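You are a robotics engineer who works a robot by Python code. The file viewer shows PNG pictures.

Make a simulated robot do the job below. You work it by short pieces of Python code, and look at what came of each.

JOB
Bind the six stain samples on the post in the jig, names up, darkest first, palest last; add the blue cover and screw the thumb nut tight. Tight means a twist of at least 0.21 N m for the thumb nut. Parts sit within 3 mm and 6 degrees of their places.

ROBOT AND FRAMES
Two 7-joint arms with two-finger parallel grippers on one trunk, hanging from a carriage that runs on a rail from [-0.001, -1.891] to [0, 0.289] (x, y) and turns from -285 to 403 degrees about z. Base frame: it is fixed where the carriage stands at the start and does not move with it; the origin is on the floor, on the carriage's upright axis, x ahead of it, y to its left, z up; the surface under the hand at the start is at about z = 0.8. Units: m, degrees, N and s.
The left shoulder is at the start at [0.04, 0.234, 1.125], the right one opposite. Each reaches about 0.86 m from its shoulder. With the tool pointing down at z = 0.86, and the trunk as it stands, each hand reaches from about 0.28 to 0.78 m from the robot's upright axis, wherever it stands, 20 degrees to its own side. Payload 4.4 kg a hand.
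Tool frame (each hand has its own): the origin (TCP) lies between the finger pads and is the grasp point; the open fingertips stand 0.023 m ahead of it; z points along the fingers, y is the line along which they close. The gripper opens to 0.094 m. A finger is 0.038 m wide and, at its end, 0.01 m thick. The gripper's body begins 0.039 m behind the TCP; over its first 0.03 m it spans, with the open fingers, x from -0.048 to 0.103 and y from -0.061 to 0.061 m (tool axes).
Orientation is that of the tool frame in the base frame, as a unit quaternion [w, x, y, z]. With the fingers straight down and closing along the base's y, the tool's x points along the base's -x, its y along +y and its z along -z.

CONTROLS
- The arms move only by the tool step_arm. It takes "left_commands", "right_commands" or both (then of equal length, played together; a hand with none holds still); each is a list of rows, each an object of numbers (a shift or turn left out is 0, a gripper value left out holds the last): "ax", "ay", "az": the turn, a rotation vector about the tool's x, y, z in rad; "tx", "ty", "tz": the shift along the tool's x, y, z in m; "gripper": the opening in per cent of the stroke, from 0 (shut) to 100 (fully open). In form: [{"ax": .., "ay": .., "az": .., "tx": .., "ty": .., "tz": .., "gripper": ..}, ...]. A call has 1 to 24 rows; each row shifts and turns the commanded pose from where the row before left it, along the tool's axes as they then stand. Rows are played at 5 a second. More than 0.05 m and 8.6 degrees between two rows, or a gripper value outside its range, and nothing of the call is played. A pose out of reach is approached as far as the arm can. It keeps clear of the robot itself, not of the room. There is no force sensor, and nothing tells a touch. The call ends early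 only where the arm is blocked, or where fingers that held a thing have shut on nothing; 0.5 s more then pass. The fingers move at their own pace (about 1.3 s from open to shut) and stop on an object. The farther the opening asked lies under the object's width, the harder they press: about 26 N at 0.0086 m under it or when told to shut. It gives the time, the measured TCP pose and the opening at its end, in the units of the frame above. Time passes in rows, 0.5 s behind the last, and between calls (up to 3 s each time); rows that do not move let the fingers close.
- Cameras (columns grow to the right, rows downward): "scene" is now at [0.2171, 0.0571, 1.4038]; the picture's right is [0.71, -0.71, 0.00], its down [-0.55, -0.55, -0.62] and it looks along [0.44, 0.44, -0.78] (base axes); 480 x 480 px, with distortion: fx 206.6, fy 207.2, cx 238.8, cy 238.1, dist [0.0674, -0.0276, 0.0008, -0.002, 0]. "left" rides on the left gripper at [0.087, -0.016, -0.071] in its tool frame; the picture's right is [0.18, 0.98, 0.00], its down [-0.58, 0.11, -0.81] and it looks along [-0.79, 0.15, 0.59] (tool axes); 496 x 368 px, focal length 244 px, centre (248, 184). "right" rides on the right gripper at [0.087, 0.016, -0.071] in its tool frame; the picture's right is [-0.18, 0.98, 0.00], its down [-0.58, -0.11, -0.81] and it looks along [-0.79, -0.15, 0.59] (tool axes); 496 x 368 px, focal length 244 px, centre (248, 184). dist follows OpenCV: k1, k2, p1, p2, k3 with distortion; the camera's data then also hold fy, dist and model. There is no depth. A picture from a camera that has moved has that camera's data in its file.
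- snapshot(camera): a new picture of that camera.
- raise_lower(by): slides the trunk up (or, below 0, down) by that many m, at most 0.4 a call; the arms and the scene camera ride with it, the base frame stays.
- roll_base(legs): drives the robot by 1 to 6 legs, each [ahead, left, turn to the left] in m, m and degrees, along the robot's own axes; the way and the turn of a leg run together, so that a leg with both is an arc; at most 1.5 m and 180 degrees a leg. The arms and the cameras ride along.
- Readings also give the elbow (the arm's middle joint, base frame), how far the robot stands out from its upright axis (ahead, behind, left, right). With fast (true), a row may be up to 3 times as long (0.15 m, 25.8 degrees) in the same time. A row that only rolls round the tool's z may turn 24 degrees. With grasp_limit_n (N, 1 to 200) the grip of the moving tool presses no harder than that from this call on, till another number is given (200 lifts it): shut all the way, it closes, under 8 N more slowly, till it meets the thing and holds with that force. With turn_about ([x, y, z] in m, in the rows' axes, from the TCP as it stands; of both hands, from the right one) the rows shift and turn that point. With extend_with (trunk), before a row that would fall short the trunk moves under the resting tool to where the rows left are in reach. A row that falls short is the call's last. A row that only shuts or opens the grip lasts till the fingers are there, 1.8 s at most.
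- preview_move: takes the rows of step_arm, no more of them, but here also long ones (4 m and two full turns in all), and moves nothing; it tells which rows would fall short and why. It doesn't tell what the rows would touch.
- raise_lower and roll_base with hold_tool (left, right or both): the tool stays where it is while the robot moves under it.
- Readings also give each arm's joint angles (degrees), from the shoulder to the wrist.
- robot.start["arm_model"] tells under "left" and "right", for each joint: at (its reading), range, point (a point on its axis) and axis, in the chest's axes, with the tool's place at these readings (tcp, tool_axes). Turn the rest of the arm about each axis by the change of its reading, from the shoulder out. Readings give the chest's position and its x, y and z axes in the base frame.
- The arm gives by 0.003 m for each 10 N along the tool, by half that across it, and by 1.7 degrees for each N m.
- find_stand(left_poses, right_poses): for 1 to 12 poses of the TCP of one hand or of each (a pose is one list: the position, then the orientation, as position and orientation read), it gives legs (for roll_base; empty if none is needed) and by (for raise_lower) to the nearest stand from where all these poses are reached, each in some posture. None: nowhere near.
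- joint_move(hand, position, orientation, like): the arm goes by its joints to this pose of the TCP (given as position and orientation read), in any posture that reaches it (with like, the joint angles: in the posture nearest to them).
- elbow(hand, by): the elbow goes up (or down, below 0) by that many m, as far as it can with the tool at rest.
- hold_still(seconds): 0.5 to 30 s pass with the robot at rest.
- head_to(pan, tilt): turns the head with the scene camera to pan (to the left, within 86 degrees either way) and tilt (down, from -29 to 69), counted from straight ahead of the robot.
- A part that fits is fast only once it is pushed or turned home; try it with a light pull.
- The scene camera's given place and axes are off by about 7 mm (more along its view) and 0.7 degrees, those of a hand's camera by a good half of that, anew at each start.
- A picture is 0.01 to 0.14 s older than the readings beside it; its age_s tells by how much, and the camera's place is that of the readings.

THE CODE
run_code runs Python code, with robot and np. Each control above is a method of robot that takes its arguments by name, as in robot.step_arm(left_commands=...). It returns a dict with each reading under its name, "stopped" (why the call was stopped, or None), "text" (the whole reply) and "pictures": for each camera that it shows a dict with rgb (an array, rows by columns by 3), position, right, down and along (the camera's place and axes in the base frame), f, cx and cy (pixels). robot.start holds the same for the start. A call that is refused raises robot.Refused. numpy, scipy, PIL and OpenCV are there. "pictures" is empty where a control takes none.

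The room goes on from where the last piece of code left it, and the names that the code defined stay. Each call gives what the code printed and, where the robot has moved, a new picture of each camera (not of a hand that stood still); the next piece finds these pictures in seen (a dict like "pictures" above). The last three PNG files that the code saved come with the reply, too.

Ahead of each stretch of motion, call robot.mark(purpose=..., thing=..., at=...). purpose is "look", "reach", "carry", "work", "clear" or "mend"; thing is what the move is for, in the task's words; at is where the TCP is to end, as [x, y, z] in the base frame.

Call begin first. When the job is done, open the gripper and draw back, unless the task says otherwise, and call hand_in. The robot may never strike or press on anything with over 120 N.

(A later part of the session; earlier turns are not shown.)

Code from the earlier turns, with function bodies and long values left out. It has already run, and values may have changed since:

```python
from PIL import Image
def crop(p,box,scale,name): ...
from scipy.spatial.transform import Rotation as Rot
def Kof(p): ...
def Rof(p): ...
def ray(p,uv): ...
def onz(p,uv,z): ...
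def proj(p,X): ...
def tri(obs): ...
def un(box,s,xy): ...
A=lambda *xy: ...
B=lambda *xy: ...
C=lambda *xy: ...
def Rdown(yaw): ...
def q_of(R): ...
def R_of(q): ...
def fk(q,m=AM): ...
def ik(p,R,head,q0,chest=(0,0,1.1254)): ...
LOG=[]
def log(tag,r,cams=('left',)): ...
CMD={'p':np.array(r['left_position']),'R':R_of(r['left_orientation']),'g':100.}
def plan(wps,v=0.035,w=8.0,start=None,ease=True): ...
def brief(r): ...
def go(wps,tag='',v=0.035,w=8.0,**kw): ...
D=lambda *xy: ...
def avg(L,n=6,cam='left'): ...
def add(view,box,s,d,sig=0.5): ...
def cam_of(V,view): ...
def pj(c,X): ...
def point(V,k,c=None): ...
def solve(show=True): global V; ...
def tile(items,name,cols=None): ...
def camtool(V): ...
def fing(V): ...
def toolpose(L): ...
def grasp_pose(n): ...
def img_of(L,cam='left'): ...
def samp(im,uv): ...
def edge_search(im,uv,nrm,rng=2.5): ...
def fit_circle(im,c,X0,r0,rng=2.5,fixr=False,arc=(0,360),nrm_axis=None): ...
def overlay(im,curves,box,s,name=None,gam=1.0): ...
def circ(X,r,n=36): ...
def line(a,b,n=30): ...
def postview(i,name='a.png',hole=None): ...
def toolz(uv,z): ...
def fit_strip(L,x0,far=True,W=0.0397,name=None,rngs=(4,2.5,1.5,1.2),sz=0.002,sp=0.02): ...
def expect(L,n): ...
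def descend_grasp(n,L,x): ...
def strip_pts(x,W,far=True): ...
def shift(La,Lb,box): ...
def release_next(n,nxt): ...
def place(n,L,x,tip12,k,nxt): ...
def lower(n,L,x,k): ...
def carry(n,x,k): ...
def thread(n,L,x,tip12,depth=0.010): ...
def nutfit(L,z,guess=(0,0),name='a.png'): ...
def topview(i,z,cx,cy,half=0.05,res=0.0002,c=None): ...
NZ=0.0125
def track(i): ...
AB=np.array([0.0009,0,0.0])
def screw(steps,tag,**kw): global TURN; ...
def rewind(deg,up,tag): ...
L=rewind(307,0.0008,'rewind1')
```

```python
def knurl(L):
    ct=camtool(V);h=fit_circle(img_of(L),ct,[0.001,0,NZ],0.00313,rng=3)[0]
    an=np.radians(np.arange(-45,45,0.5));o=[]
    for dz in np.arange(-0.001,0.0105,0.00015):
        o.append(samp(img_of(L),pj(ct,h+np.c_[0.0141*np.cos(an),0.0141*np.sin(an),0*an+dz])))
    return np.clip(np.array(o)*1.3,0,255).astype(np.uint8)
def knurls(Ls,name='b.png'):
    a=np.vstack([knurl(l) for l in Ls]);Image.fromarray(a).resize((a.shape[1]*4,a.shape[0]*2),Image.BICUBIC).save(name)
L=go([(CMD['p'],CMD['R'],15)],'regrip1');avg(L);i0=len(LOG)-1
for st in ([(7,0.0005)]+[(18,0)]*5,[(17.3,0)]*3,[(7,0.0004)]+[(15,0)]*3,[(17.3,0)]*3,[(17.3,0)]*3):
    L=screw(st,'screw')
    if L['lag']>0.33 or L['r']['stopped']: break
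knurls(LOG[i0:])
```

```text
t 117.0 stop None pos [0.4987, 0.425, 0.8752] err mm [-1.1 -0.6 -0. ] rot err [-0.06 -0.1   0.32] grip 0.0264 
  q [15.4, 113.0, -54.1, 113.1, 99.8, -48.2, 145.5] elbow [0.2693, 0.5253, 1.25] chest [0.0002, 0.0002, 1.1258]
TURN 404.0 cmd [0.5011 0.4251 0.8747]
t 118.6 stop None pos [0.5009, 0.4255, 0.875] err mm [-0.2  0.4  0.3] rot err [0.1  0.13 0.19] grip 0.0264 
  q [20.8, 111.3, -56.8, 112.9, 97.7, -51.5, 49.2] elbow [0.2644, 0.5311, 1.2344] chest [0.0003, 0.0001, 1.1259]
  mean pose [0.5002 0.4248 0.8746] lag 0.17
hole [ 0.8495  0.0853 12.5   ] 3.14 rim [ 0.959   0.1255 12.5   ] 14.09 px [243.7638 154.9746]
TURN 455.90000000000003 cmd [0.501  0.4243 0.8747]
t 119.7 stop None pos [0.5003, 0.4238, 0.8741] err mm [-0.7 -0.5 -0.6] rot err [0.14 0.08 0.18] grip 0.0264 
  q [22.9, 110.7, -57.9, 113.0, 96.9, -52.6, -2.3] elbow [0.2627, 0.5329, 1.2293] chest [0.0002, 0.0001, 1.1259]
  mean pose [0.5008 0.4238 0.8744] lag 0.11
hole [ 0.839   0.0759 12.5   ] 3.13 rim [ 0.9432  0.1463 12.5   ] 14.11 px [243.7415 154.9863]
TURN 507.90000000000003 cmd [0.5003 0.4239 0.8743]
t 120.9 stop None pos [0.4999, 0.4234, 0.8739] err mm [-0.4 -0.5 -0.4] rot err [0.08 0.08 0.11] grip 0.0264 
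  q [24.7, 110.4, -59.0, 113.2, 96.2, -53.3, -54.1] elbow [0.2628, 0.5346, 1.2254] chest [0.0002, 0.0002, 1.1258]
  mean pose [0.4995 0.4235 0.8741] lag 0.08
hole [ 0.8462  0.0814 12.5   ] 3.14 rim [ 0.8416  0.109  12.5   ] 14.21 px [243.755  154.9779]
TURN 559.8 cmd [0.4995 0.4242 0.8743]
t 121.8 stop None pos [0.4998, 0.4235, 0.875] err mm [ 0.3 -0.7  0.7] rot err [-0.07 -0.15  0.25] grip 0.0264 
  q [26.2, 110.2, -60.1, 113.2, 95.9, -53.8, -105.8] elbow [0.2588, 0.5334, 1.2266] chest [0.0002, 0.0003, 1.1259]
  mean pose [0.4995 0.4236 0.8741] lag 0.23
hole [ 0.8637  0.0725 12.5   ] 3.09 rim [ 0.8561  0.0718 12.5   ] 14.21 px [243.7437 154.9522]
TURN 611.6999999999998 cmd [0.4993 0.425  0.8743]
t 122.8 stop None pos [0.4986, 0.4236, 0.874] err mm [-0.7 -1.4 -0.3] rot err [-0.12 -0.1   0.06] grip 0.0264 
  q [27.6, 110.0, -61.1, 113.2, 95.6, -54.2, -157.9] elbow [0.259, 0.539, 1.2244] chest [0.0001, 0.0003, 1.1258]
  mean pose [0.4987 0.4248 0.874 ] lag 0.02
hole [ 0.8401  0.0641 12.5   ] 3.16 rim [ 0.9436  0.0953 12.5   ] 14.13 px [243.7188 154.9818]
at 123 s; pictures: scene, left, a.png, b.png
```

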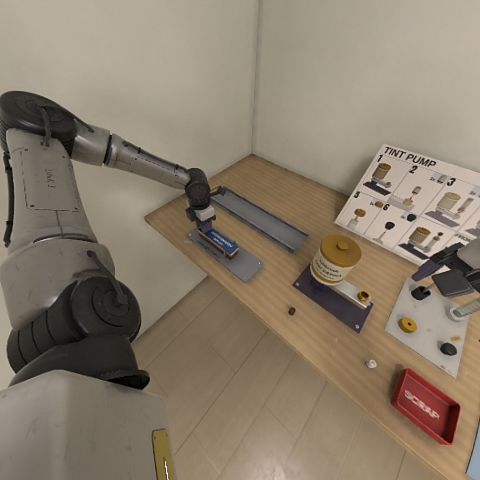

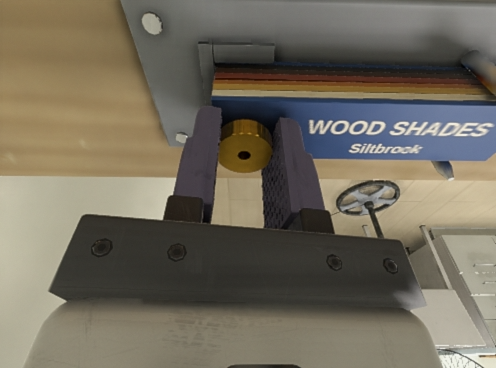

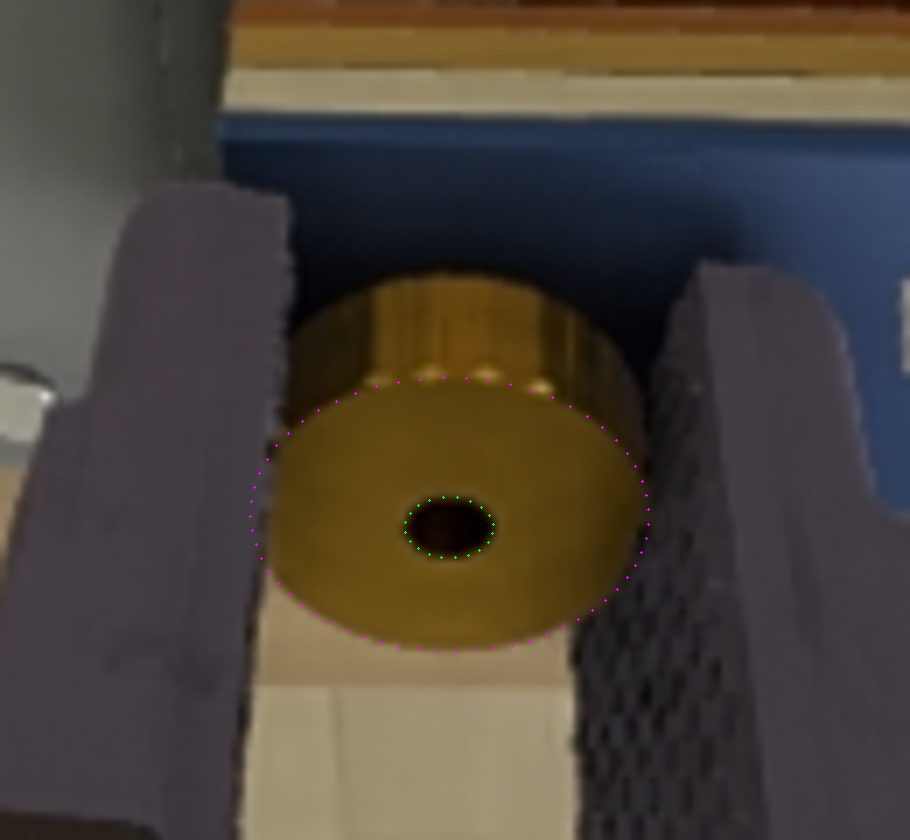

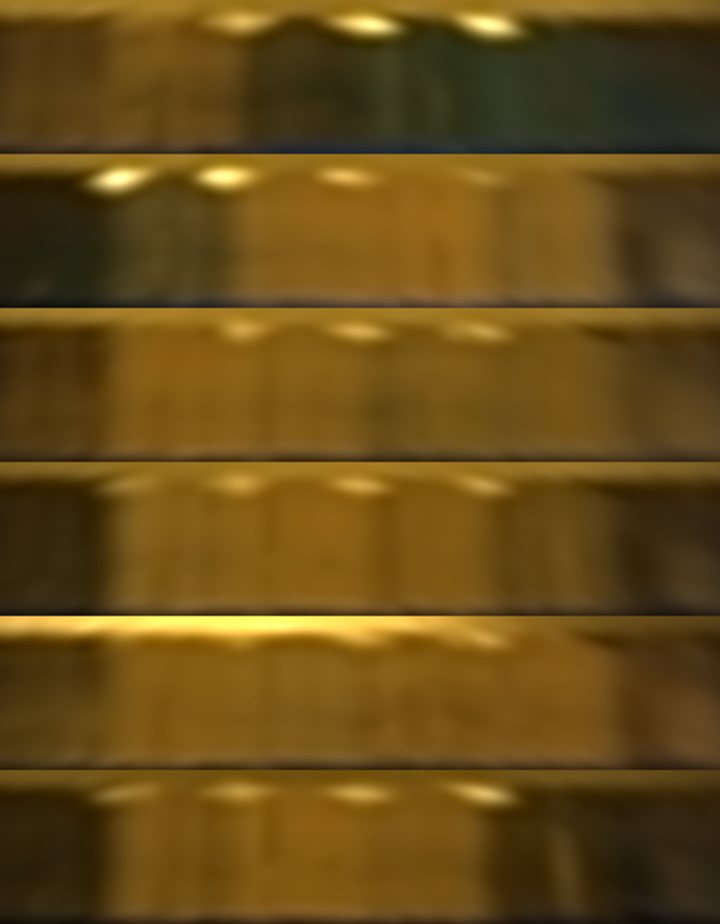

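```python
L=rewind(304.7,0.0,'rewind2');p2,R2=track(len(LOG)-1);h=nutfit(L,NZ)
if abs(h[0]-0.0009)<0.0012 and abs(h[1])<0.001:
    L=go([(CMD['p'],CMD['R'],15)],'regrip2');avg(L);i0=len(LOG)-1
    for st in ([(7,0.0004)]+[(15,0)]*3,[(17.3,0)]*3,[(7,0.0003)]+[(15,0)]*3,[(17.3,0)]*3,[(7,0.0003)]+[(15,0)]*3,[(12.3,0)]*3):
        L=screw(st,'screw')
        if L['lag']>0.36 or L['r']['stopped']: break
    knurls(LOG[i0:])
```

```text
t 126.6 stop None pos [0.5001, 0.4247, 0.8738] err mm [ 0.3 -0.9 -0.5] rot err [0.16 0.04 0.42] grip 0.0413 
  q [15.1, 112.8, -53.8, 113.1, 99.3, -48.3, 146.2] elbow [0.2713, 0.525, 1.246] chest [0.0002, 0.0002, 1.1259]
track corr mm [-0.75  1.11 -0.65] [ 0.12 -0.1   0.19] res 0.19 9089 pos [0.4995 0.4261 0.8734] post in tool [ 1.26  0.02 17.94]
hole [ 0.5827 -0.3174 12.5   ] 3.17 rim [ 0.7319 -0.2772 12.5   ] 14.07 px [242.8772 155.2315]
t 127.4 stop None pos [0.5, 0.4247, 0.8738] err mm [ 0.2 -0.9 -0.5] rot err [ 0.1  -0.06  0.32] grip 0.0271 
  q [15.2, 112.8, -53.9, 113.1, 99.3, -48.3, 146.1] elbow [0.2713, 0.525, 1.246] chest [0.0002, 0.0002, 1.1259]
TURN 663.6999999999998 cmd [0.5006 0.4256 0.8739]
t 128.7 stop None pos [0.5005, 0.4248, 0.8737] err mm [-0.1 -0.8 -0.2] rot err [ 0.12 -0.2   0.25] grip 0.0271 
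  q [18.3, 112.0, -55.6, 113.1, 98.1, -49.7, 94.2] elbow [0.27, 0.5289, 1.2436] chest [0.0002, 0.0001, 1.1259]
  mean pose [0.5006 0.4254 0.874 ] lag 0.19
hole [ 0.4639  0.0611 12.5   ] 3.13 rim [ 0.5592  0.107  12.5   ] 14.13 px [243.5807 155.4863]
TURN 715.5999999999997 cmd [0.5011 0.425  0.8739]
t 129.6 stop None pos [0.5002, 0.4251, 0.8725] err mm [-0.9  0.1 -1.4] rot err [ 0.02 -0.23  0.26] grip 0.0271 
  q [20.9, 111.3, -57.1, 113.0, 97.5, -50.9, 42.5] elbow [0.2635, 0.5284, 1.2339] chest [0.0003, 0.0001, 1.1259]
  mean pose [0.5004 0.4249 0.873 ] lag 0.21
hole [ 0.4678  0.1053 12.5   ] 3.14 rim [ 0.576  0.056 12.5  ] 14.11 px [243.669  155.4923]
TURN 767.5999999999997 cmd [0.5009 0.4242 0.8736]
t 130.9 stop None pos [0.5003, 0.4233, 0.8744] err mm [-0.6 -0.9  0.8] rot err [-0.15 -0.07  0.3 ] grip 0.0271 
  q [23.0, 110.7, -58.3, 113.0, 97.0, -52.2, -9.3] elbow [0.2605, 0.5353, 1.2328] chest [0.0002, 0.0001, 1.1259]
  mean pose [0.5002 0.4232 0.8738] lag 0.31
hole [ 0.4824  0.0608 12.5   ] 3.11 rim [ 0.529   0.0601 12.5   ] 14.16 px [243.5865 155.4614]
TURN 819.4999999999995 cmd [0.5002 0.4239 0.8736]
t 132.0 stop None pos [0.4999, 0.423, 0.8743] err mm [-0.3 -0.9  0.7] rot err [-0.17 -0.16  0.29] grip 0.0271 
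  q [24.8, 110.4, -59.3, 113.1, 96.3, -52.9, -60.9] elbow [0.2608, 0.535, 1.2274] chest [0.0002, 0.0002, 1.1259]
  mean pose [0.5002 0.4232 0.8738] lag 0.25
hole [ 0.4998  0.0707 12.5   ] 3.11 rim [ 0.4522  0.0825 12.5   ] 14.19 px [243.6122 155.4406]
TURN 871.4999999999995 cmd [0.4995 0.4243 0.8733]
t 133.2 stop None pos [0.4993, 0.4244, 0.8723] err mm [-0.2  0.1 -1. ] rot err [0.07 0.14 0.18] grip 0.0271 
  q [26.3, 110.1, -60.3, 113.1, 95.9, -53.7, -112.9] elbow [0.2587, 0.5348, 1.2254] chest [0.0003, 0.0001, 1.1259]
  mean pose [0.4998 0.4244 0.8725] lag 0.2
hole [ 0.5091  0.0813 12.5   ] 3.1 rim [ 0.5056  0.0524 12.5   ] 14.15 px [243.6362 155.4308]
TURN 908.3999999999994 cmd [0.4993 0.4249 0.8733]
t 134.3 stop None pos [0.4996, 0.4237, 0.873] err mm [ 0.3 -1.2 -0.3] rot err [ 0.11 -0.    0.1 ] grip 0.0271 
  q [27.2, 109.9, -61.0, 113.3, 95.5, -54.1, -149.7] elbow [0.2559, 0.5373, 1.2228] chest [0.0003, 0.0003, 1.1259]
  mean pose [0.4995 0.4241 0.8733] lag 0.1
hole [ 0.4789  0.0803 12.5   ] 3.14 rim [ 0.5718  0.1052 12.5   ] 14.12 px [243.6237 155.4711]
at 134 s; pictures: scene, left, a.png, b.png
```

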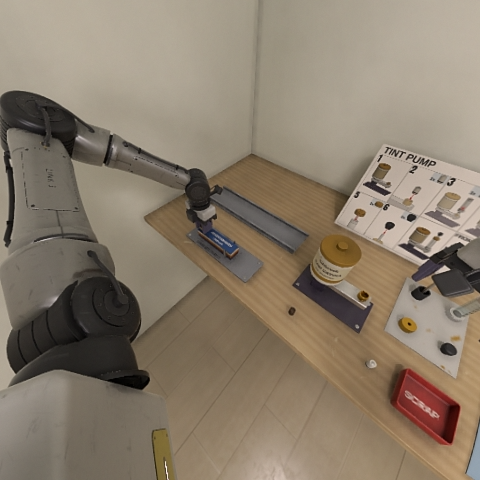

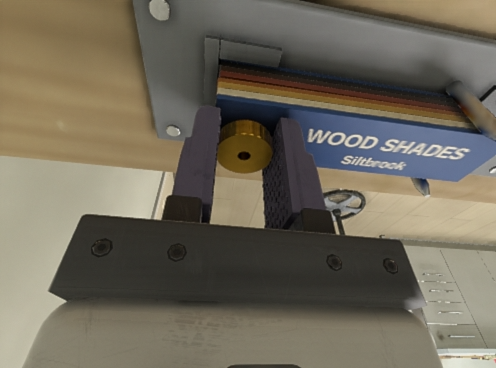

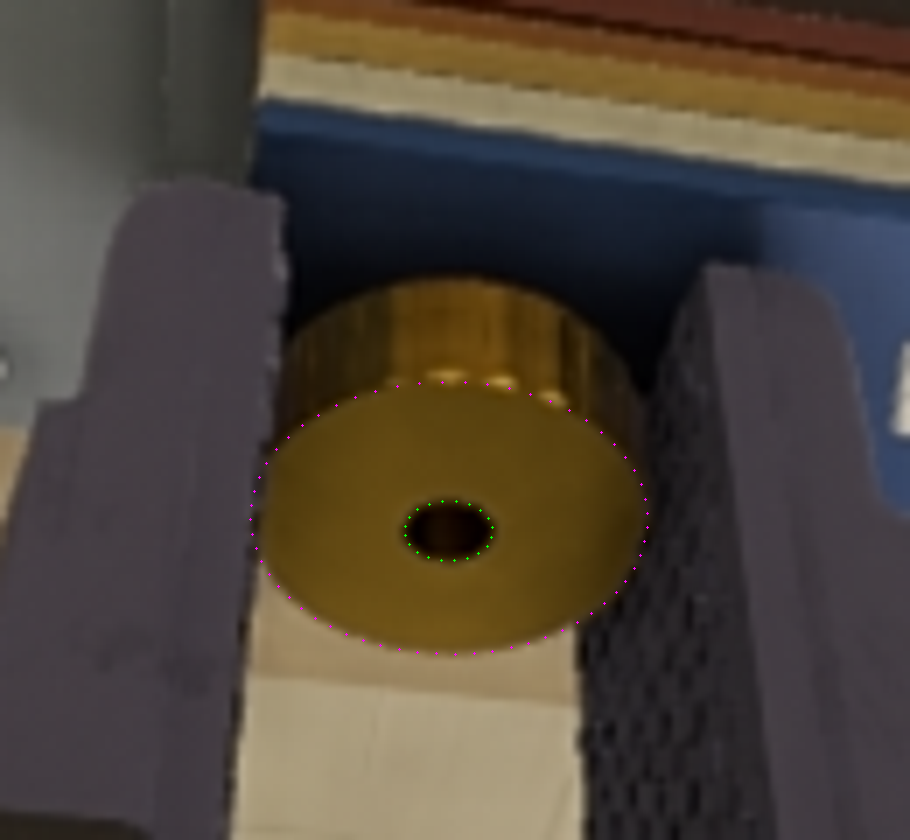

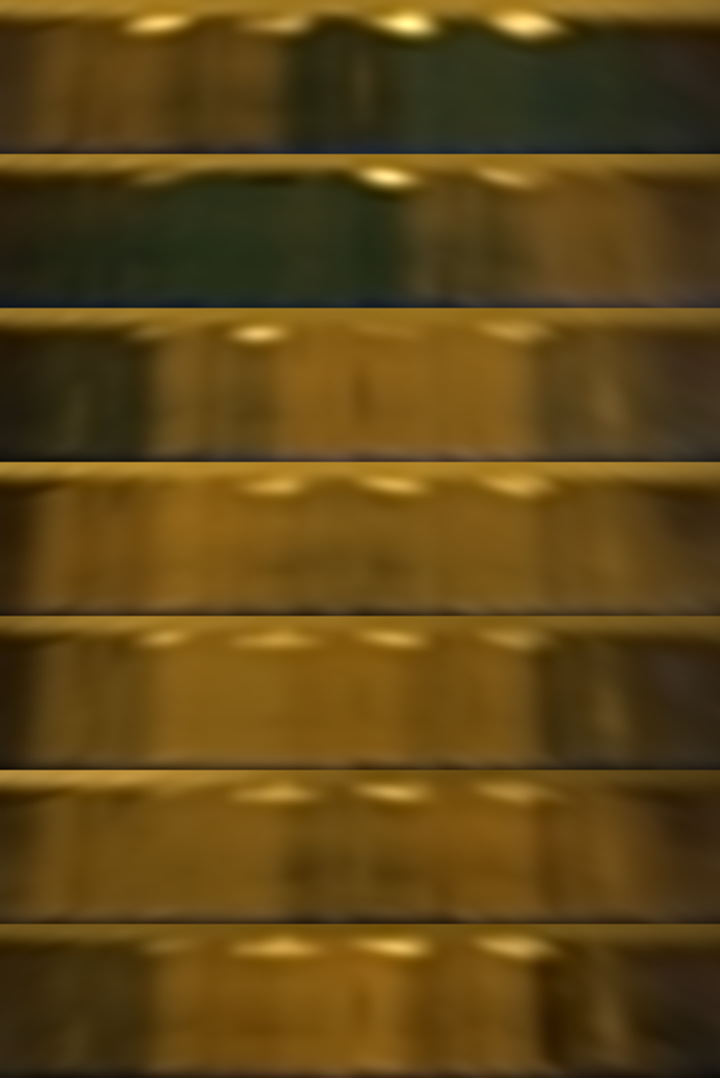

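```python
L=rewind(296.7,0.0,'rewind3');p2,R2=track(len(LOG)-1);h=nutfit(L,NZ)
ids=[i for i,l in enumerate(LOG) if l['tag'] in('nut_set2','rewind1','rewind2','rewind3')]
for i in ids:
    p2,R2=track(i);ct=camtool(V);hh=fit_circle(img_of(LOG[i]),ct,[0.0007,0,NZ],0.00313,rng=3)[0]
    o=p2+R2@ct['position'];d=R2@(hh-ct['position']);s=((V['post']-o)[:2]@d[:2])/(d[:2]@d[:2]);print(LOG[i]['tag'],'nut top',o+s*d)
tile([(LOG[i]['pics']['left'],(190,40,330,180),4) for i in ids],'b.png',2)
```

```text
t 138.1 stop None pos [0.4999, 0.4245, 0.8725] err mm [ 0.1 -1.1 -0.8] rot err [ 0.23 -0.28  0.32] grip 0.0417 
  q [15.1, 112.7, -53.9, 113.2, 99.1, -48.1, 146.3] elbow [0.2719, 0.5228, 1.2481] chest [0.0002, 0.0002, 1.1259]
track corr mm [ 0.59  0.84 -0.46] [-0.01 -0.03 -0.05] res 0.19 9103 pos [0.5001 0.4258 0.8723] post in tool [ 0.71  0.57 16.82]
hole [-0.2963  0.3225 12.5   ] 3.13 rim [-0.1317  0.2932 12.5   ] 14.17 px [243.8269 156.5649]
track corr mm [ 0.33  0.07 -0.46] [-0.   -0.04 -0.11] res 0.17 8546 pos [0.4998 0.426  0.8761] post in tool [ 0.99  0.25 20.6 ]
nut_set2 nut top [0.5003 0.4252 0.8636]
track corr mm [ 0.55  1.02 -0.52] [ 0.02 -0.06  0.07] res 0.18 8770 pos [0.4996 0.4261 0.8749] post in tool [ 1.16  0.17 19.37]
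rewind1 nut top [0.5003 0.4252 0.8627]
track corr mm [-0.75  1.11 -0.65] [ 0.12 -0.1   0.19] res 0.19 9089 pos [0.4995 0.4261 0.8734] post in tool [ 1.26  0.02 17.94]
rewind2 nut top [0.5004 0.4252 0.8615]
track corr mm [ 0.59  0.84 -0.46] [-0.01 -0.03 -0.05] res 0.19 9103 pos [0.5001 0.4258 0.8723] post in tool [ 0.71  0.57 16.82]
rewind3 nut top [0.5003 0.4252 0.8607]
at 138 s; pictures: scene, left, a.png, b.png
```

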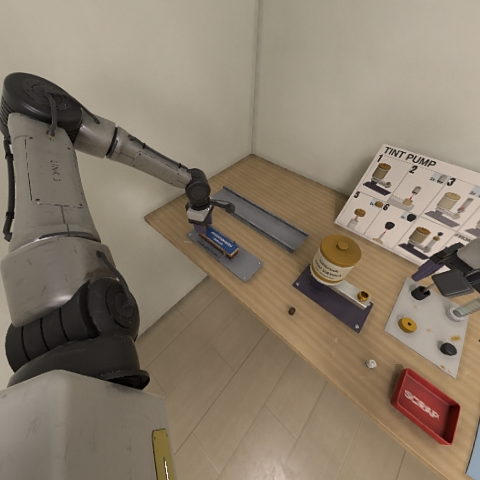

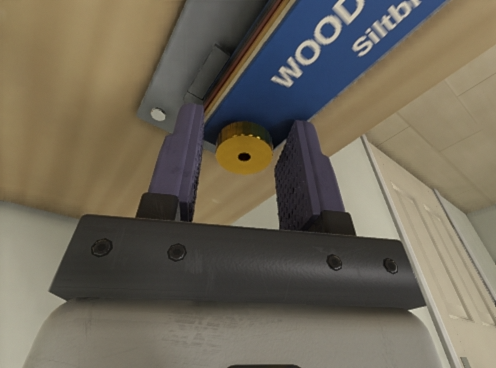

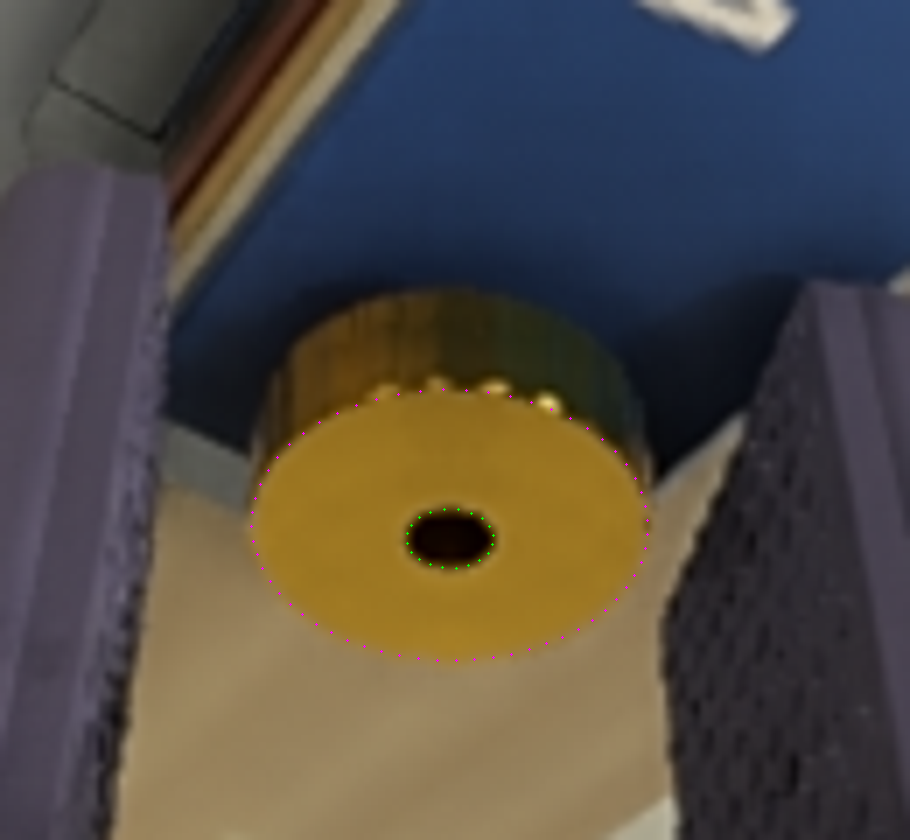

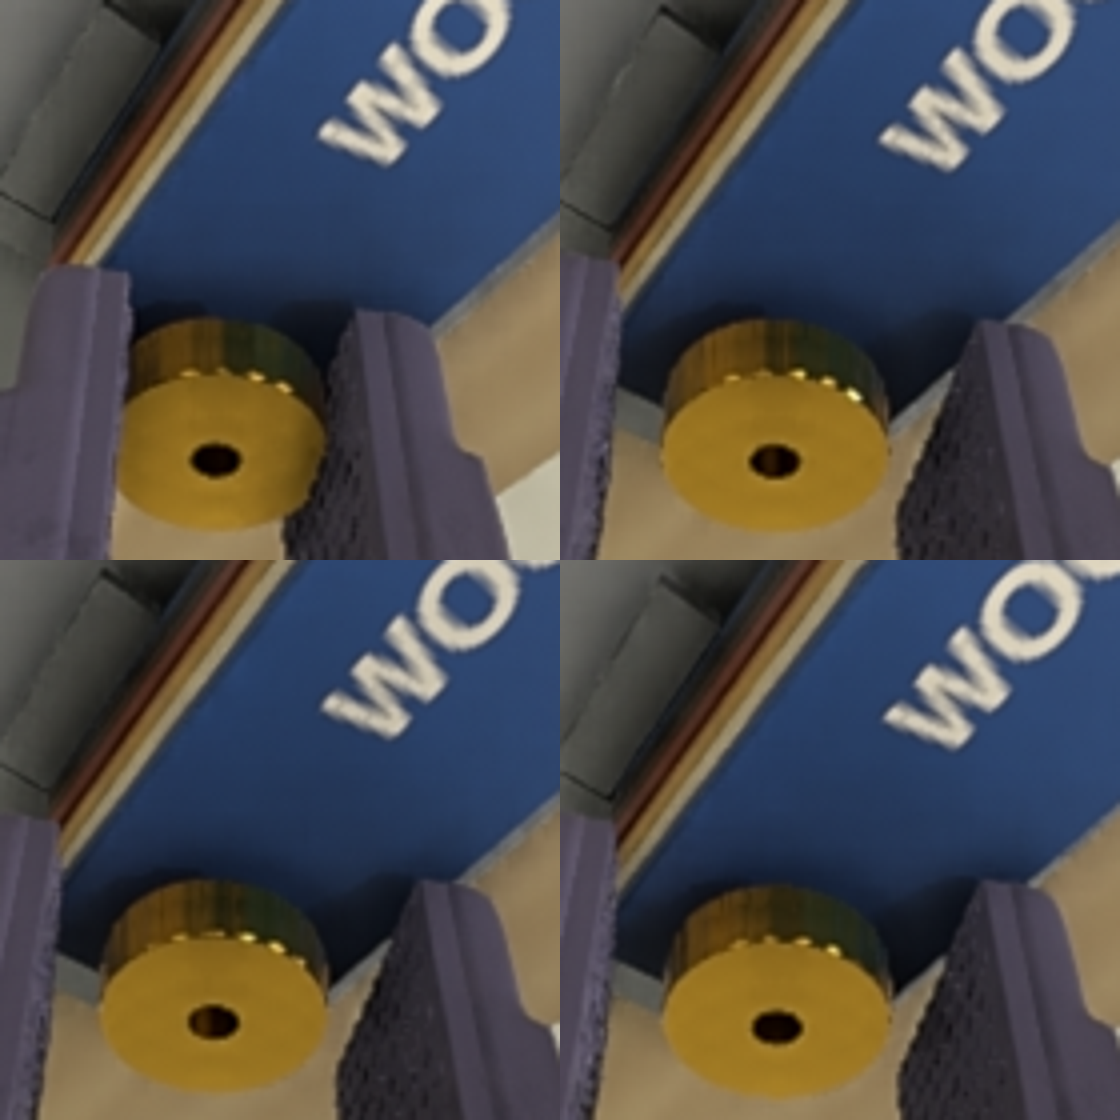

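```python
AB=np.array([0.0005,0,0.0])
L=go([(CMD['p'],CMD['R'],15)],'regrip3');avg(L);i0=len(LOG)-1
for st in ([(17.3,0)]*3,[(7,0.0003)]+[(15,0)]*3,[(17.3,0)]*3,[(7,0.0003)]+[(15,0)]*3,[(17.3,0)]*3,[(12.3,0)]*3):
    L=screw(st,'screw')
    if L['lag']>0.45 or L['r']['stopped']: break
knurls(LOG[i0:])
```

```text
t 139.1 stop None pos [0.4999, 0.4245, 0.8726] err mm [ 0.1 -1.1 -0.7] rot err [ 0.19 -0.12  0.32] grip 0.0262 
  q [15.1, 112.7, -53.9, 113.2, 99.0, -48.1, 146.3] elbow [0.2719, 0.5228, 1.2481] chest [0.0002, 0.0002, 1.1259]
TURN 960.2999999999993 cmd [0.5003 0.4256 0.8733]
t 140.1 stop None pos [0.5001, 0.4246, 0.8724] err mm [-0.2 -1.  -0.9] rot err [-0.08 -0.32  0.15] grip 0.0262 
  q [18.2, 111.9, -55.7, 113.1, 98.1, -49.5, 94.4] elbow [0.2677, 0.527, 1.2428] chest [0.0002, 0.0002, 1.1259]
  mean pose [0.5001 0.4252 0.8722] lag 0.16
hole [-0.1737  0.0651 12.5   ] 3.15 rim [-0.0527  0.1529 12.5   ] 14.12 px [243.366  156.3381]
TURN 1012.2999999999993 cmd [0.5005 0.4253 0.873 ]
t 141.3 stop None pos [0.5004, 0.4243, 0.8723] err mm [-0.1 -1.  -0.7] rot err [-0.21 -0.25  0.15] grip 0.0262 
  q [20.8, 111.2, -57.1, 113.0, 97.6, -50.8, 42.3] elbow [0.2657, 0.531, 1.2348] chest [0.0002, 0.0001, 1.1259]
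  mean pose [0.4998 0.4239 0.8725] lag 0.14
hole [-0.1769  0.0869 12.5   ] 3.12 rim [-0.132   0.1664 12.5   ] 14.14 px [243.4076 156.3478]
TURN 1064.1999999999991 cmd [0.5004 0.4249 0.873 ]
t 142.6 stop None pos [0.4994, 0.4242, 0.8722] err mm [-1.  -0.7 -0.8] rot err [-0.08 -0.21  0.2 ] grip 0.0261 
  q [22.9, 110.7, -58.4, 113.1, 96.8, -51.9, -9.2] elbow [0.2626, 0.5339, 1.2305] chest [0.0003, 0.0002, 1.1259]
  mean pose [0.4995 0.424  0.8723] lag 0.2
hole [-0.2615  0.1213 12.5   ] 3.12 rim [-0.1907  0.1637 12.5   ] 14.16 px [243.4455 156.4687]
TURN 1116.1999999999991 cmd [0.5    0.4247 0.8727]
t 143.7 stop None pos [0.4991, 0.4244, 0.8721] err mm [-0.9 -0.3 -0.6] rot err [-0.16  0.    0.21] grip 0.0261 
  q [24.7, 110.3, -59.5, 113.0, 96.4, -52.8, -61.1] elbow [0.2618, 0.5351, 1.2261] chest [0.0002, 0.0001, 1.1259]
  mean pose [0.4991 0.4246 0.8719] lag 0.21
hole [-0.2632  0.1206 12.5   ] 3.12 rim [-0.3096  0.0946 12.5   ] 14.25 px [243.4435 156.4707]
TURN 1168.099999999999 cmd [0.4996 0.4249 0.8727]
t 144.7 stop None pos [0.4989, 0.4245, 0.8719] err mm [-0.7 -0.4 -0.8] rot err [ 0.03 -0.11  0.08] grip 0.0261 
  q [26.1, 110.0, -60.4, 113.1, 95.6, -53.5, -112.8] elbow [0.2587, 0.5351, 1.2258] chest [0.0002, 0.0002, 1.1259]
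  mean pose [0.4986 0.4255 0.8719] lag 0.07
hole [-0.2292  0.1225 12.5   ] 3.13 rim [-0.2734  0.1904 12.5   ] 14.26 px [243.4591 156.4261]
TURN 1204.9999999999989 cmd [0.4995 0.4252 0.8727]
t 145.9 stop None pos [0.4985, 0.424, 0.8714] err mm [-1.  -1.2 -1.3] rot err [-0.   -0.11  0.34] grip 0.0261 
  q [28.9, 109.7, -62.0, 113.3, 95.0, -54.7, -149.4] elbow [0.2563, 0.5395, 1.2199] chest [0.0003, -0.0005, 1.1248]
  mean pose [0.4978 0.4248 0.8717] lag 0.27
hole [-0.2506  0.1031 12.5   ] 3.18 rim [-0.1432  0.1959 12.5   ] 14.16 px [243.4136 156.4496]
at 146 s; pictures: scene, left, a.png, b.png
```

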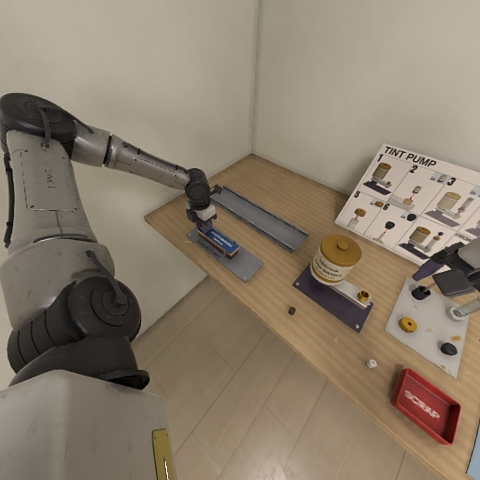

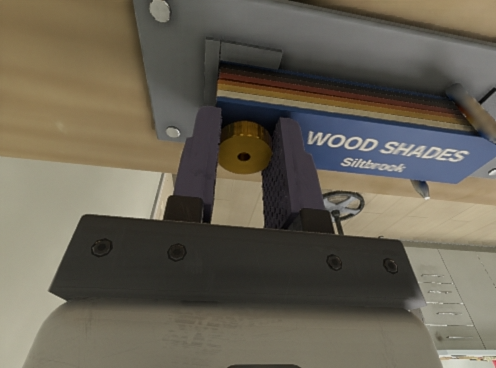

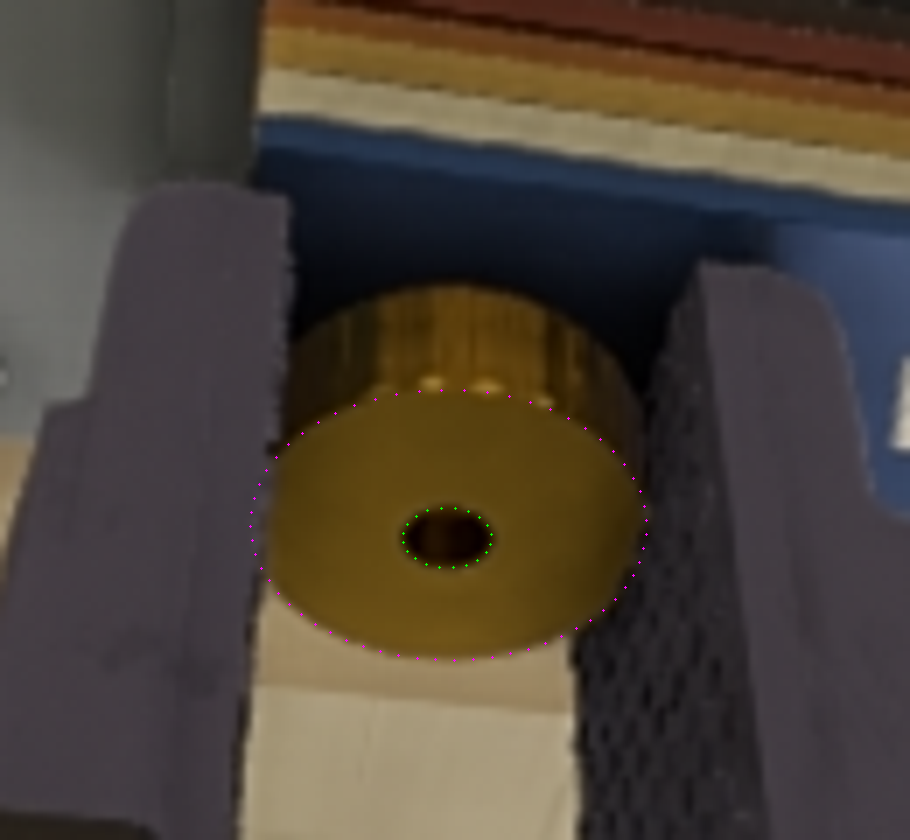

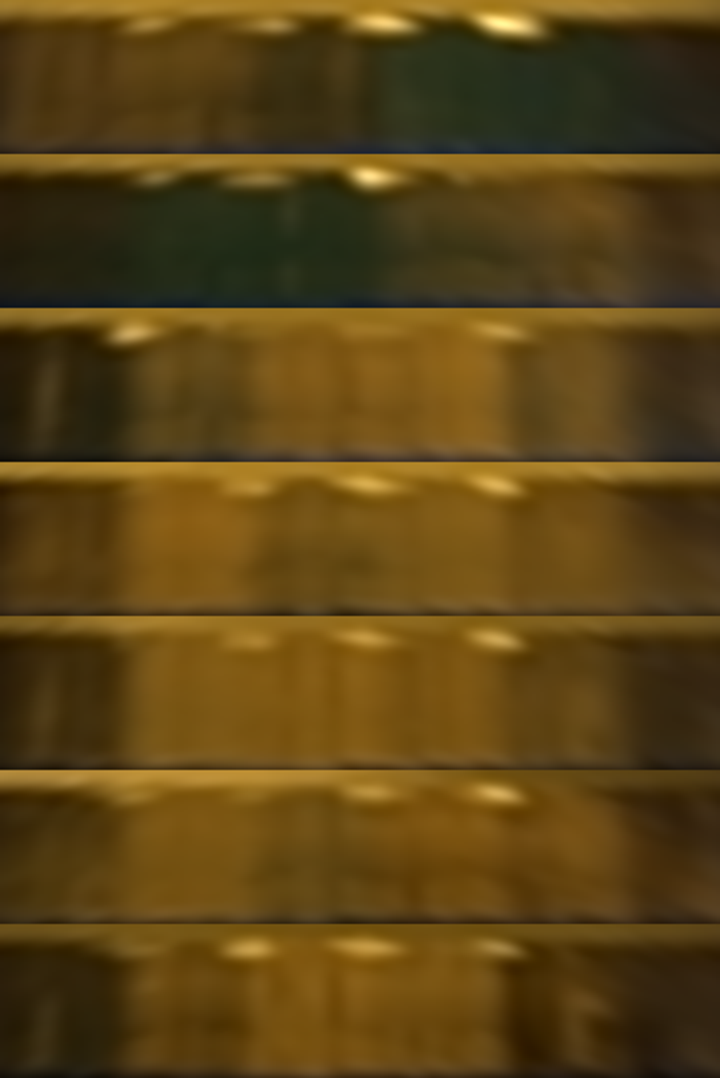

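```python
L=screw([(6,0)]*3,'screw');knurls(LOG[-3:])
```

```text
TURN 1222.9999999999989 cmd [0.4996 0.4254 0.8727]
t 146.8 stop None pos [0.5001, 0.4246, 0.8714] err mm [ 0.5 -0.8 -1.3] rot err [-0.02 -0.11  0.02] grip 0.0261 
  q [29.2, 109.6, -62.3, 113.1, 95.0, -54.8, -167.8] elbow [0.2548, 0.5405, 1.2191] chest [0.0004, -0.0004, 1.1248]
  mean pose [0.4995 0.4247 0.8718] lag 0.02
hole [-0.2467  0.0842 12.5   ] 3.18 rim [-0.1525  0.2258 12.5   ] 14.16 px [243.378  156.4397]
at 147 s; pictures: scene, left, a.png, b.png
```

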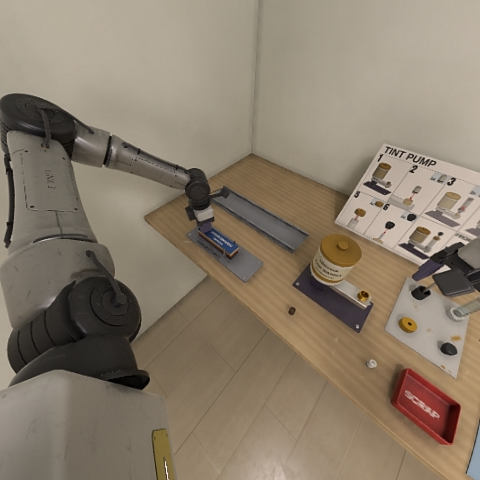

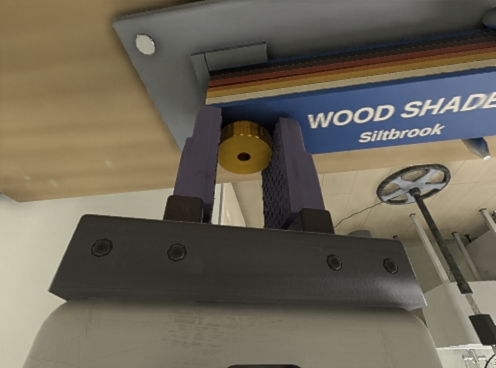

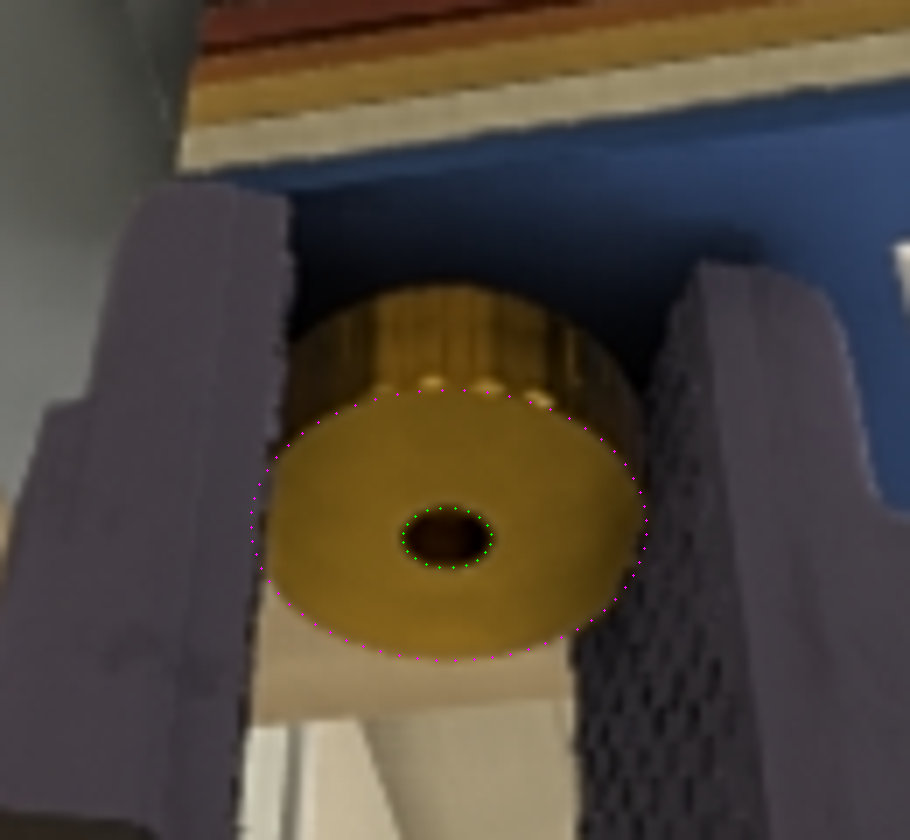

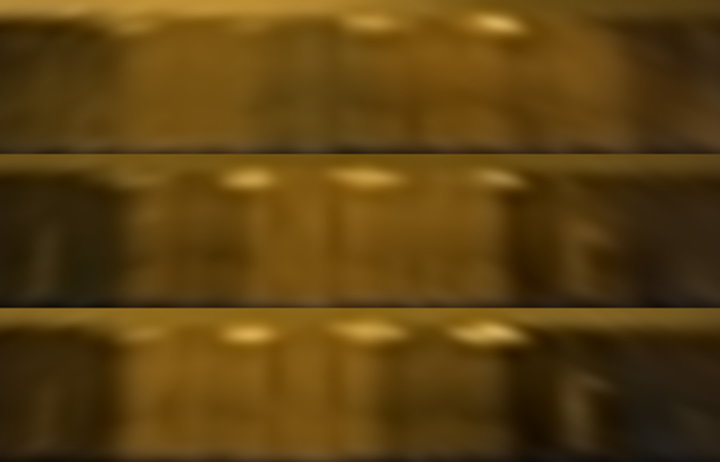

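```python
L=rewind(314.6,0.0005,'rewind4');h=nutfit(L,NZ)
def nuttop(i):
    p2,R2=track(i);ct=camtool(V);hh=fit_circle(img_of(LOG[i]),ct,[0.0,0,NZ],0.00313,rng=3)[0]
    o=p2+R2@ct['position'];d=R2@(hh-ct['position']);s=((V['post']-o)[:2]@d[:2])/(d[:2]@d[:2]);print(LOG[i]['tag'],'nut top',o+s*d)
nuttop(len(LOG)-1)
```

```text
t 150.7 stop None pos [0.4996, 0.425, 0.8731] err mm [-0.2 -0.6 -0.1] rot err [-0.1   0.06  0.32] grip 0.0411 
  q [16.6, 112.4, -54.9, 113.0, 99.1, -48.8, 145.9] elbow [0.2697, 0.5258, 1.2464] chest [-0.0003, 0.0001, 1.1258]
hole [ 0.7256 -0.3635 12.5   ] 3.14 rim [ 0.846  -0.4224 12.5   ] 13.98 px [242.8358 155.0278]
track corr mm [-0.14 -0.07 -0.67] [-0.09  0.   -0.24] res 0.19 8978 pos [0.4998 0.4257 0.8724] post in tool [ 0.65  0.09 16.91]
rewind4 nut top [0.5004 0.4252 0.8598]
at 151 s; pictures: scene, left, a.png
```

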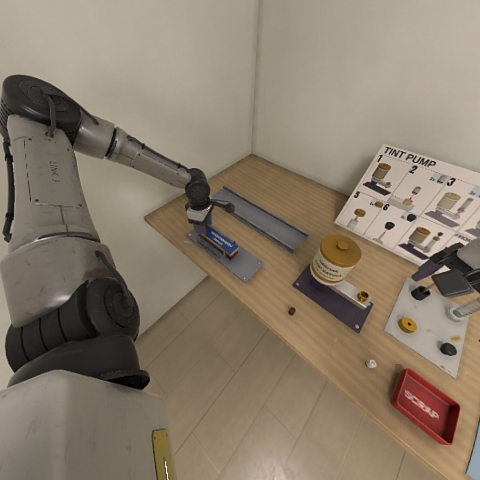

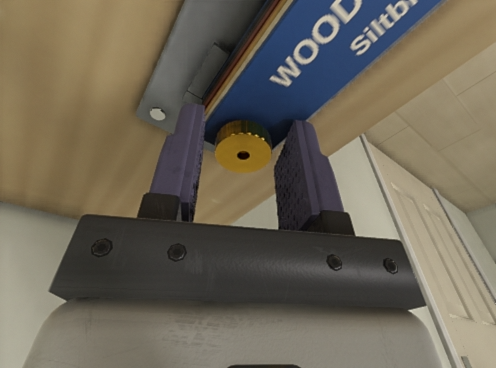

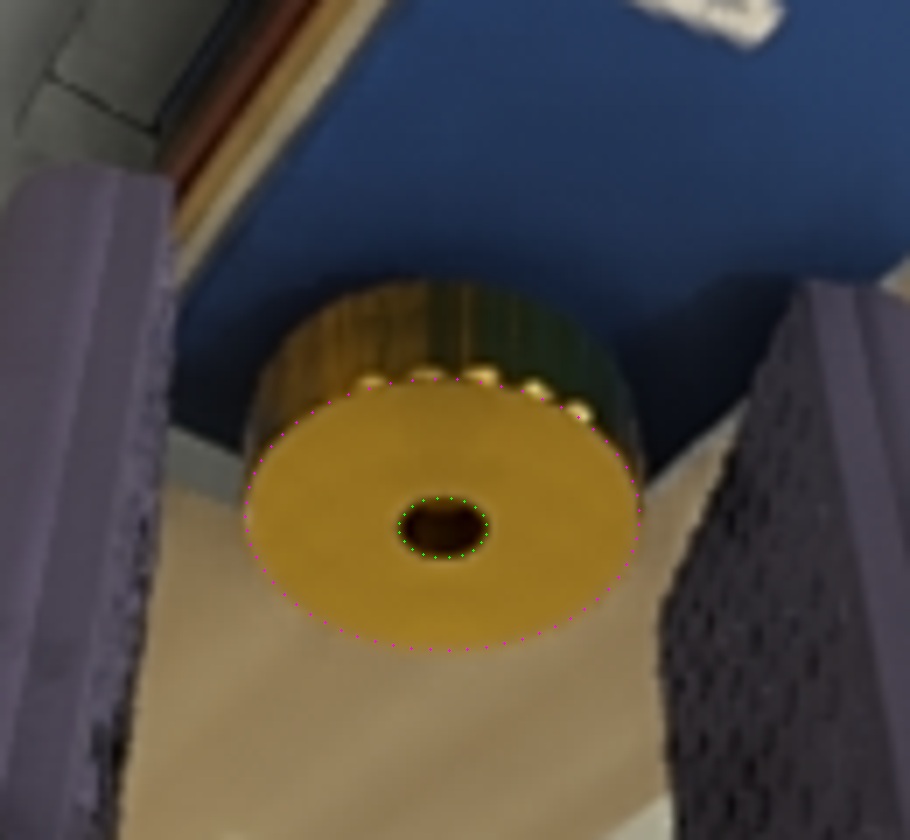

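```python
L=go([(CMD['p'],CMD['R'],12)],'regrip4');avg(L);i0=len(LOG)-1
for st in ([(17.3,0)]*3,[(7,0.0004)]+[(15,0)]*3,[(17.3,0)]*3,[(7,0.0004)]+[(15,0)]*3,[(17.3,0)]*3,[(17.3,0)]*3):
    L=screw(st,'screw')
    if L['lag']>0.45 or L['r']['stopped']: break
knurls(LOG[i0:])
```

```text
t 151.5 stop None pos [0.4998, 0.425, 0.8731] err mm [-0.  -0.6 -0.1] rot err [-0.1   0.06  0.32] grip 0.0261 
  q [16.6, 112.4, -54.8, 113.0, 99.1, -48.8, 145.8] elbow [0.2697, 0.5258, 1.2464] chest [-0.0002, 0.0001, 1.1258]
TURN 1274.8999999999987 cmd [0.5003 0.4256 0.8732]
t 152.5 stop None pos [0.5001, 0.4249, 0.873] err mm [-0.2 -0.7 -0.2] rot err [ 0.   -0.    0.24] grip 0.026 
  q [19.3, 111.6, -56.3, 113.0, 98.0, -50.5, 94.3] elbow [0.268, 0.5294, 1.24] chest [-0.0002, 0.0001, 1.1258]
  mean pose [0.4999 0.425  0.8725] lag 0.18
hole [ 0.5614 -0.0463 12.5   ] 3.12 rim [ 0.6477  0.1191 12.5   ] 13.96 px [243.4036 155.3285]
TURN 1326.8999999999987 cmd [0.5005 0.4253 0.8728]
t 153.7 stop None pos [0.4994, 0.4244, 0.8716] err mm [-1.1 -0.9 -1.2] rot err [-0.22 -0.14  0.26] grip 0.0252 
  q [21.7, 111.0, -57.7, 113.0, 97.3, -51.3, 42.5] elbow [0.2673, 0.5321, 1.2328] chest [-0.0002, -0.0, 1.1258]
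  mean pose [0.4997 0.4243 0.8719] lag 0.23
hole [ 0.3877 -0.0936 12.5   ] 3.09 rim [ 0.4822  0.01   12.5   ] 14.01 px [243.2499 155.5495]
TURN 1378.7999999999986 cmd [0.5004 0.4249 0.8728]
t 154.8 stop None pos [0.4994, 0.4244, 0.8714] err mm [-1.  -0.5 -1.4] rot err [-0.17  0.19 -0.06] grip 0.0252 
  q [23.7, 110.5, -58.8, 112.8, 96.8, -52.5, -9.7] elbow [0.2621, 0.5354, 1.2259] chest [-0.0003, 0.0001, 1.1258]
  mean pose [0.5    0.4246 0.8714] lag -0.11
hole [ 0.4064 -0.109  12.5   ] 3.1 rim [ 0.4375 -0.1244 12.5   ] 14.08 px [243.2262 155.5205]
TURN 1430.7999999999986 cmd [0.5    0.4247 0.8724]
t 156.0 stop None pos [0.4996, 0.4242, 0.8712] err mm [-0.4 -0.5 -1.2] rot err [-0.16  0.17  0.37] grip 0.0252 
  q [25.3, 110.0, -59.7, 112.8, 96.2, -53.4, -61.1] elbow [0.2568, 0.5351, 1.2225] chest [-0.0003, 0.0001, 1.1258]
  mean pose [0.4999 0.4245 0.8715] lag 0.33
hole [ 0.4573 -0.1066 12.5   ] 3.11 rim [ 0.3187 -0.0427 12.5   ] 14.11 px [243.2486 155.4529]
TURN 1482.6999999999985 cmd [0.4996 0.4249 0.8724]
t 157.2 stop None pos [0.4993, 0.4239, 0.8711] err mm [-0.3 -1.  -1.3] rot err [0.07 0.14 0.7 ] grip 0.0252 
  q [26.6, 109.8, -60.6, 113.0, 95.5, -53.9, -112.2] elbow [0.2565, 0.5401, 1.2208] chest [-0.0, -0.0002, 1.1258]
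  mean pose [0.4994 0.4243 0.8719] lag 0.7
hole [ 0.6517 -0.1039 12.5   ] 3.13 rim [ 0.5964 -0.0216 12.5   ] 14.05 px [243.3217 155.1928]
at 157 s; pictures: scene, left, a.png, b.png
```

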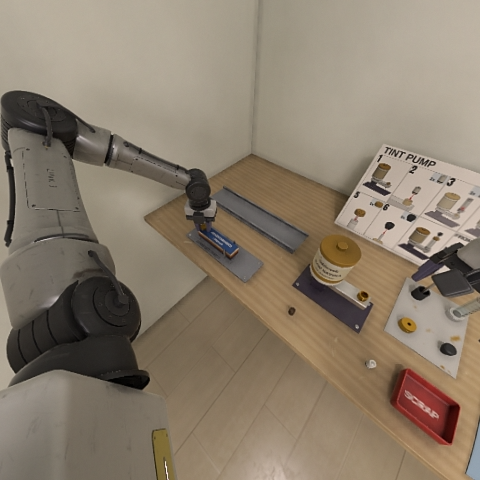

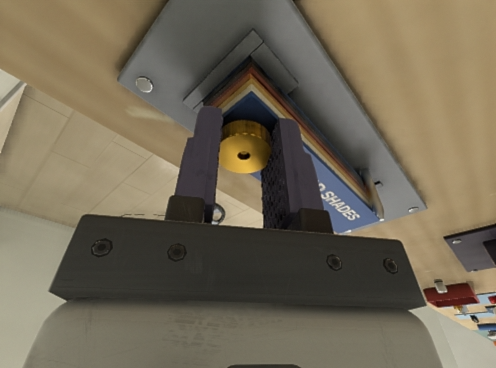

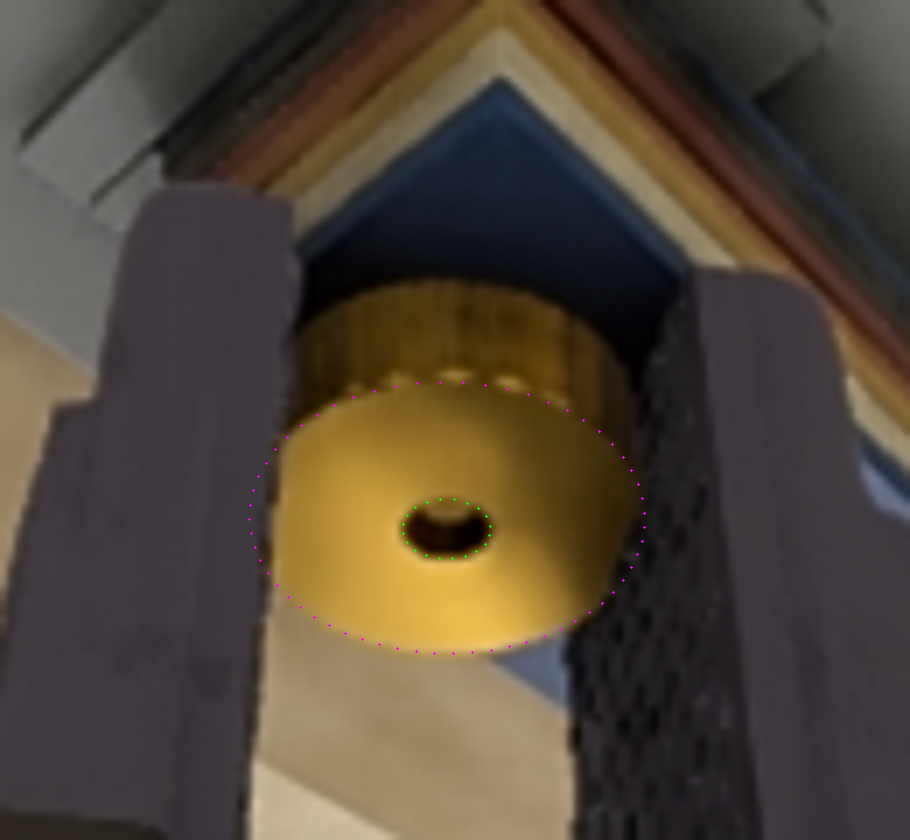

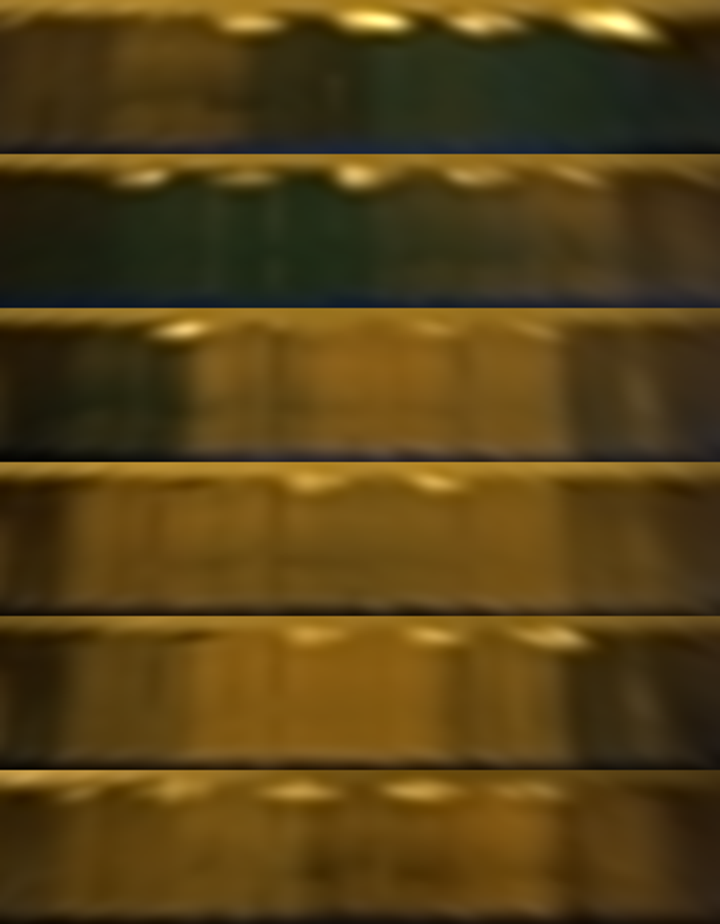

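```python
L=screw([(5.5,0)]*2,'snug');knurls(LOG[-3:])
```

```text
TURN 1493.6999999999985 cmd [0.4996 0.425  0.8724]
t 158.2 stop None pos [0.4991, 0.4241, 0.8712] err mm [-0.5 -0.9 -1.2] rot err [-0.04 -0.36  1.11] grip 0.0252 
  q [26.9, 110.0, -61.0, 113.2, 95.4, -53.5, -122.8] elbow [0.2571, 0.5367, 1.2232] chest [-0.0001, -0.0003, 1.1258]
  mean pose [0.4996 0.4248 0.8715] lag 1.09
hole [ 0.4014 -0.0476 12.5   ] 3.15 rim [ 0.4271  0.0326 12.5   ] 13.94 px [243.3451 155.5427]
at 158 s; pictures: scene, left, a.png, b.png
```

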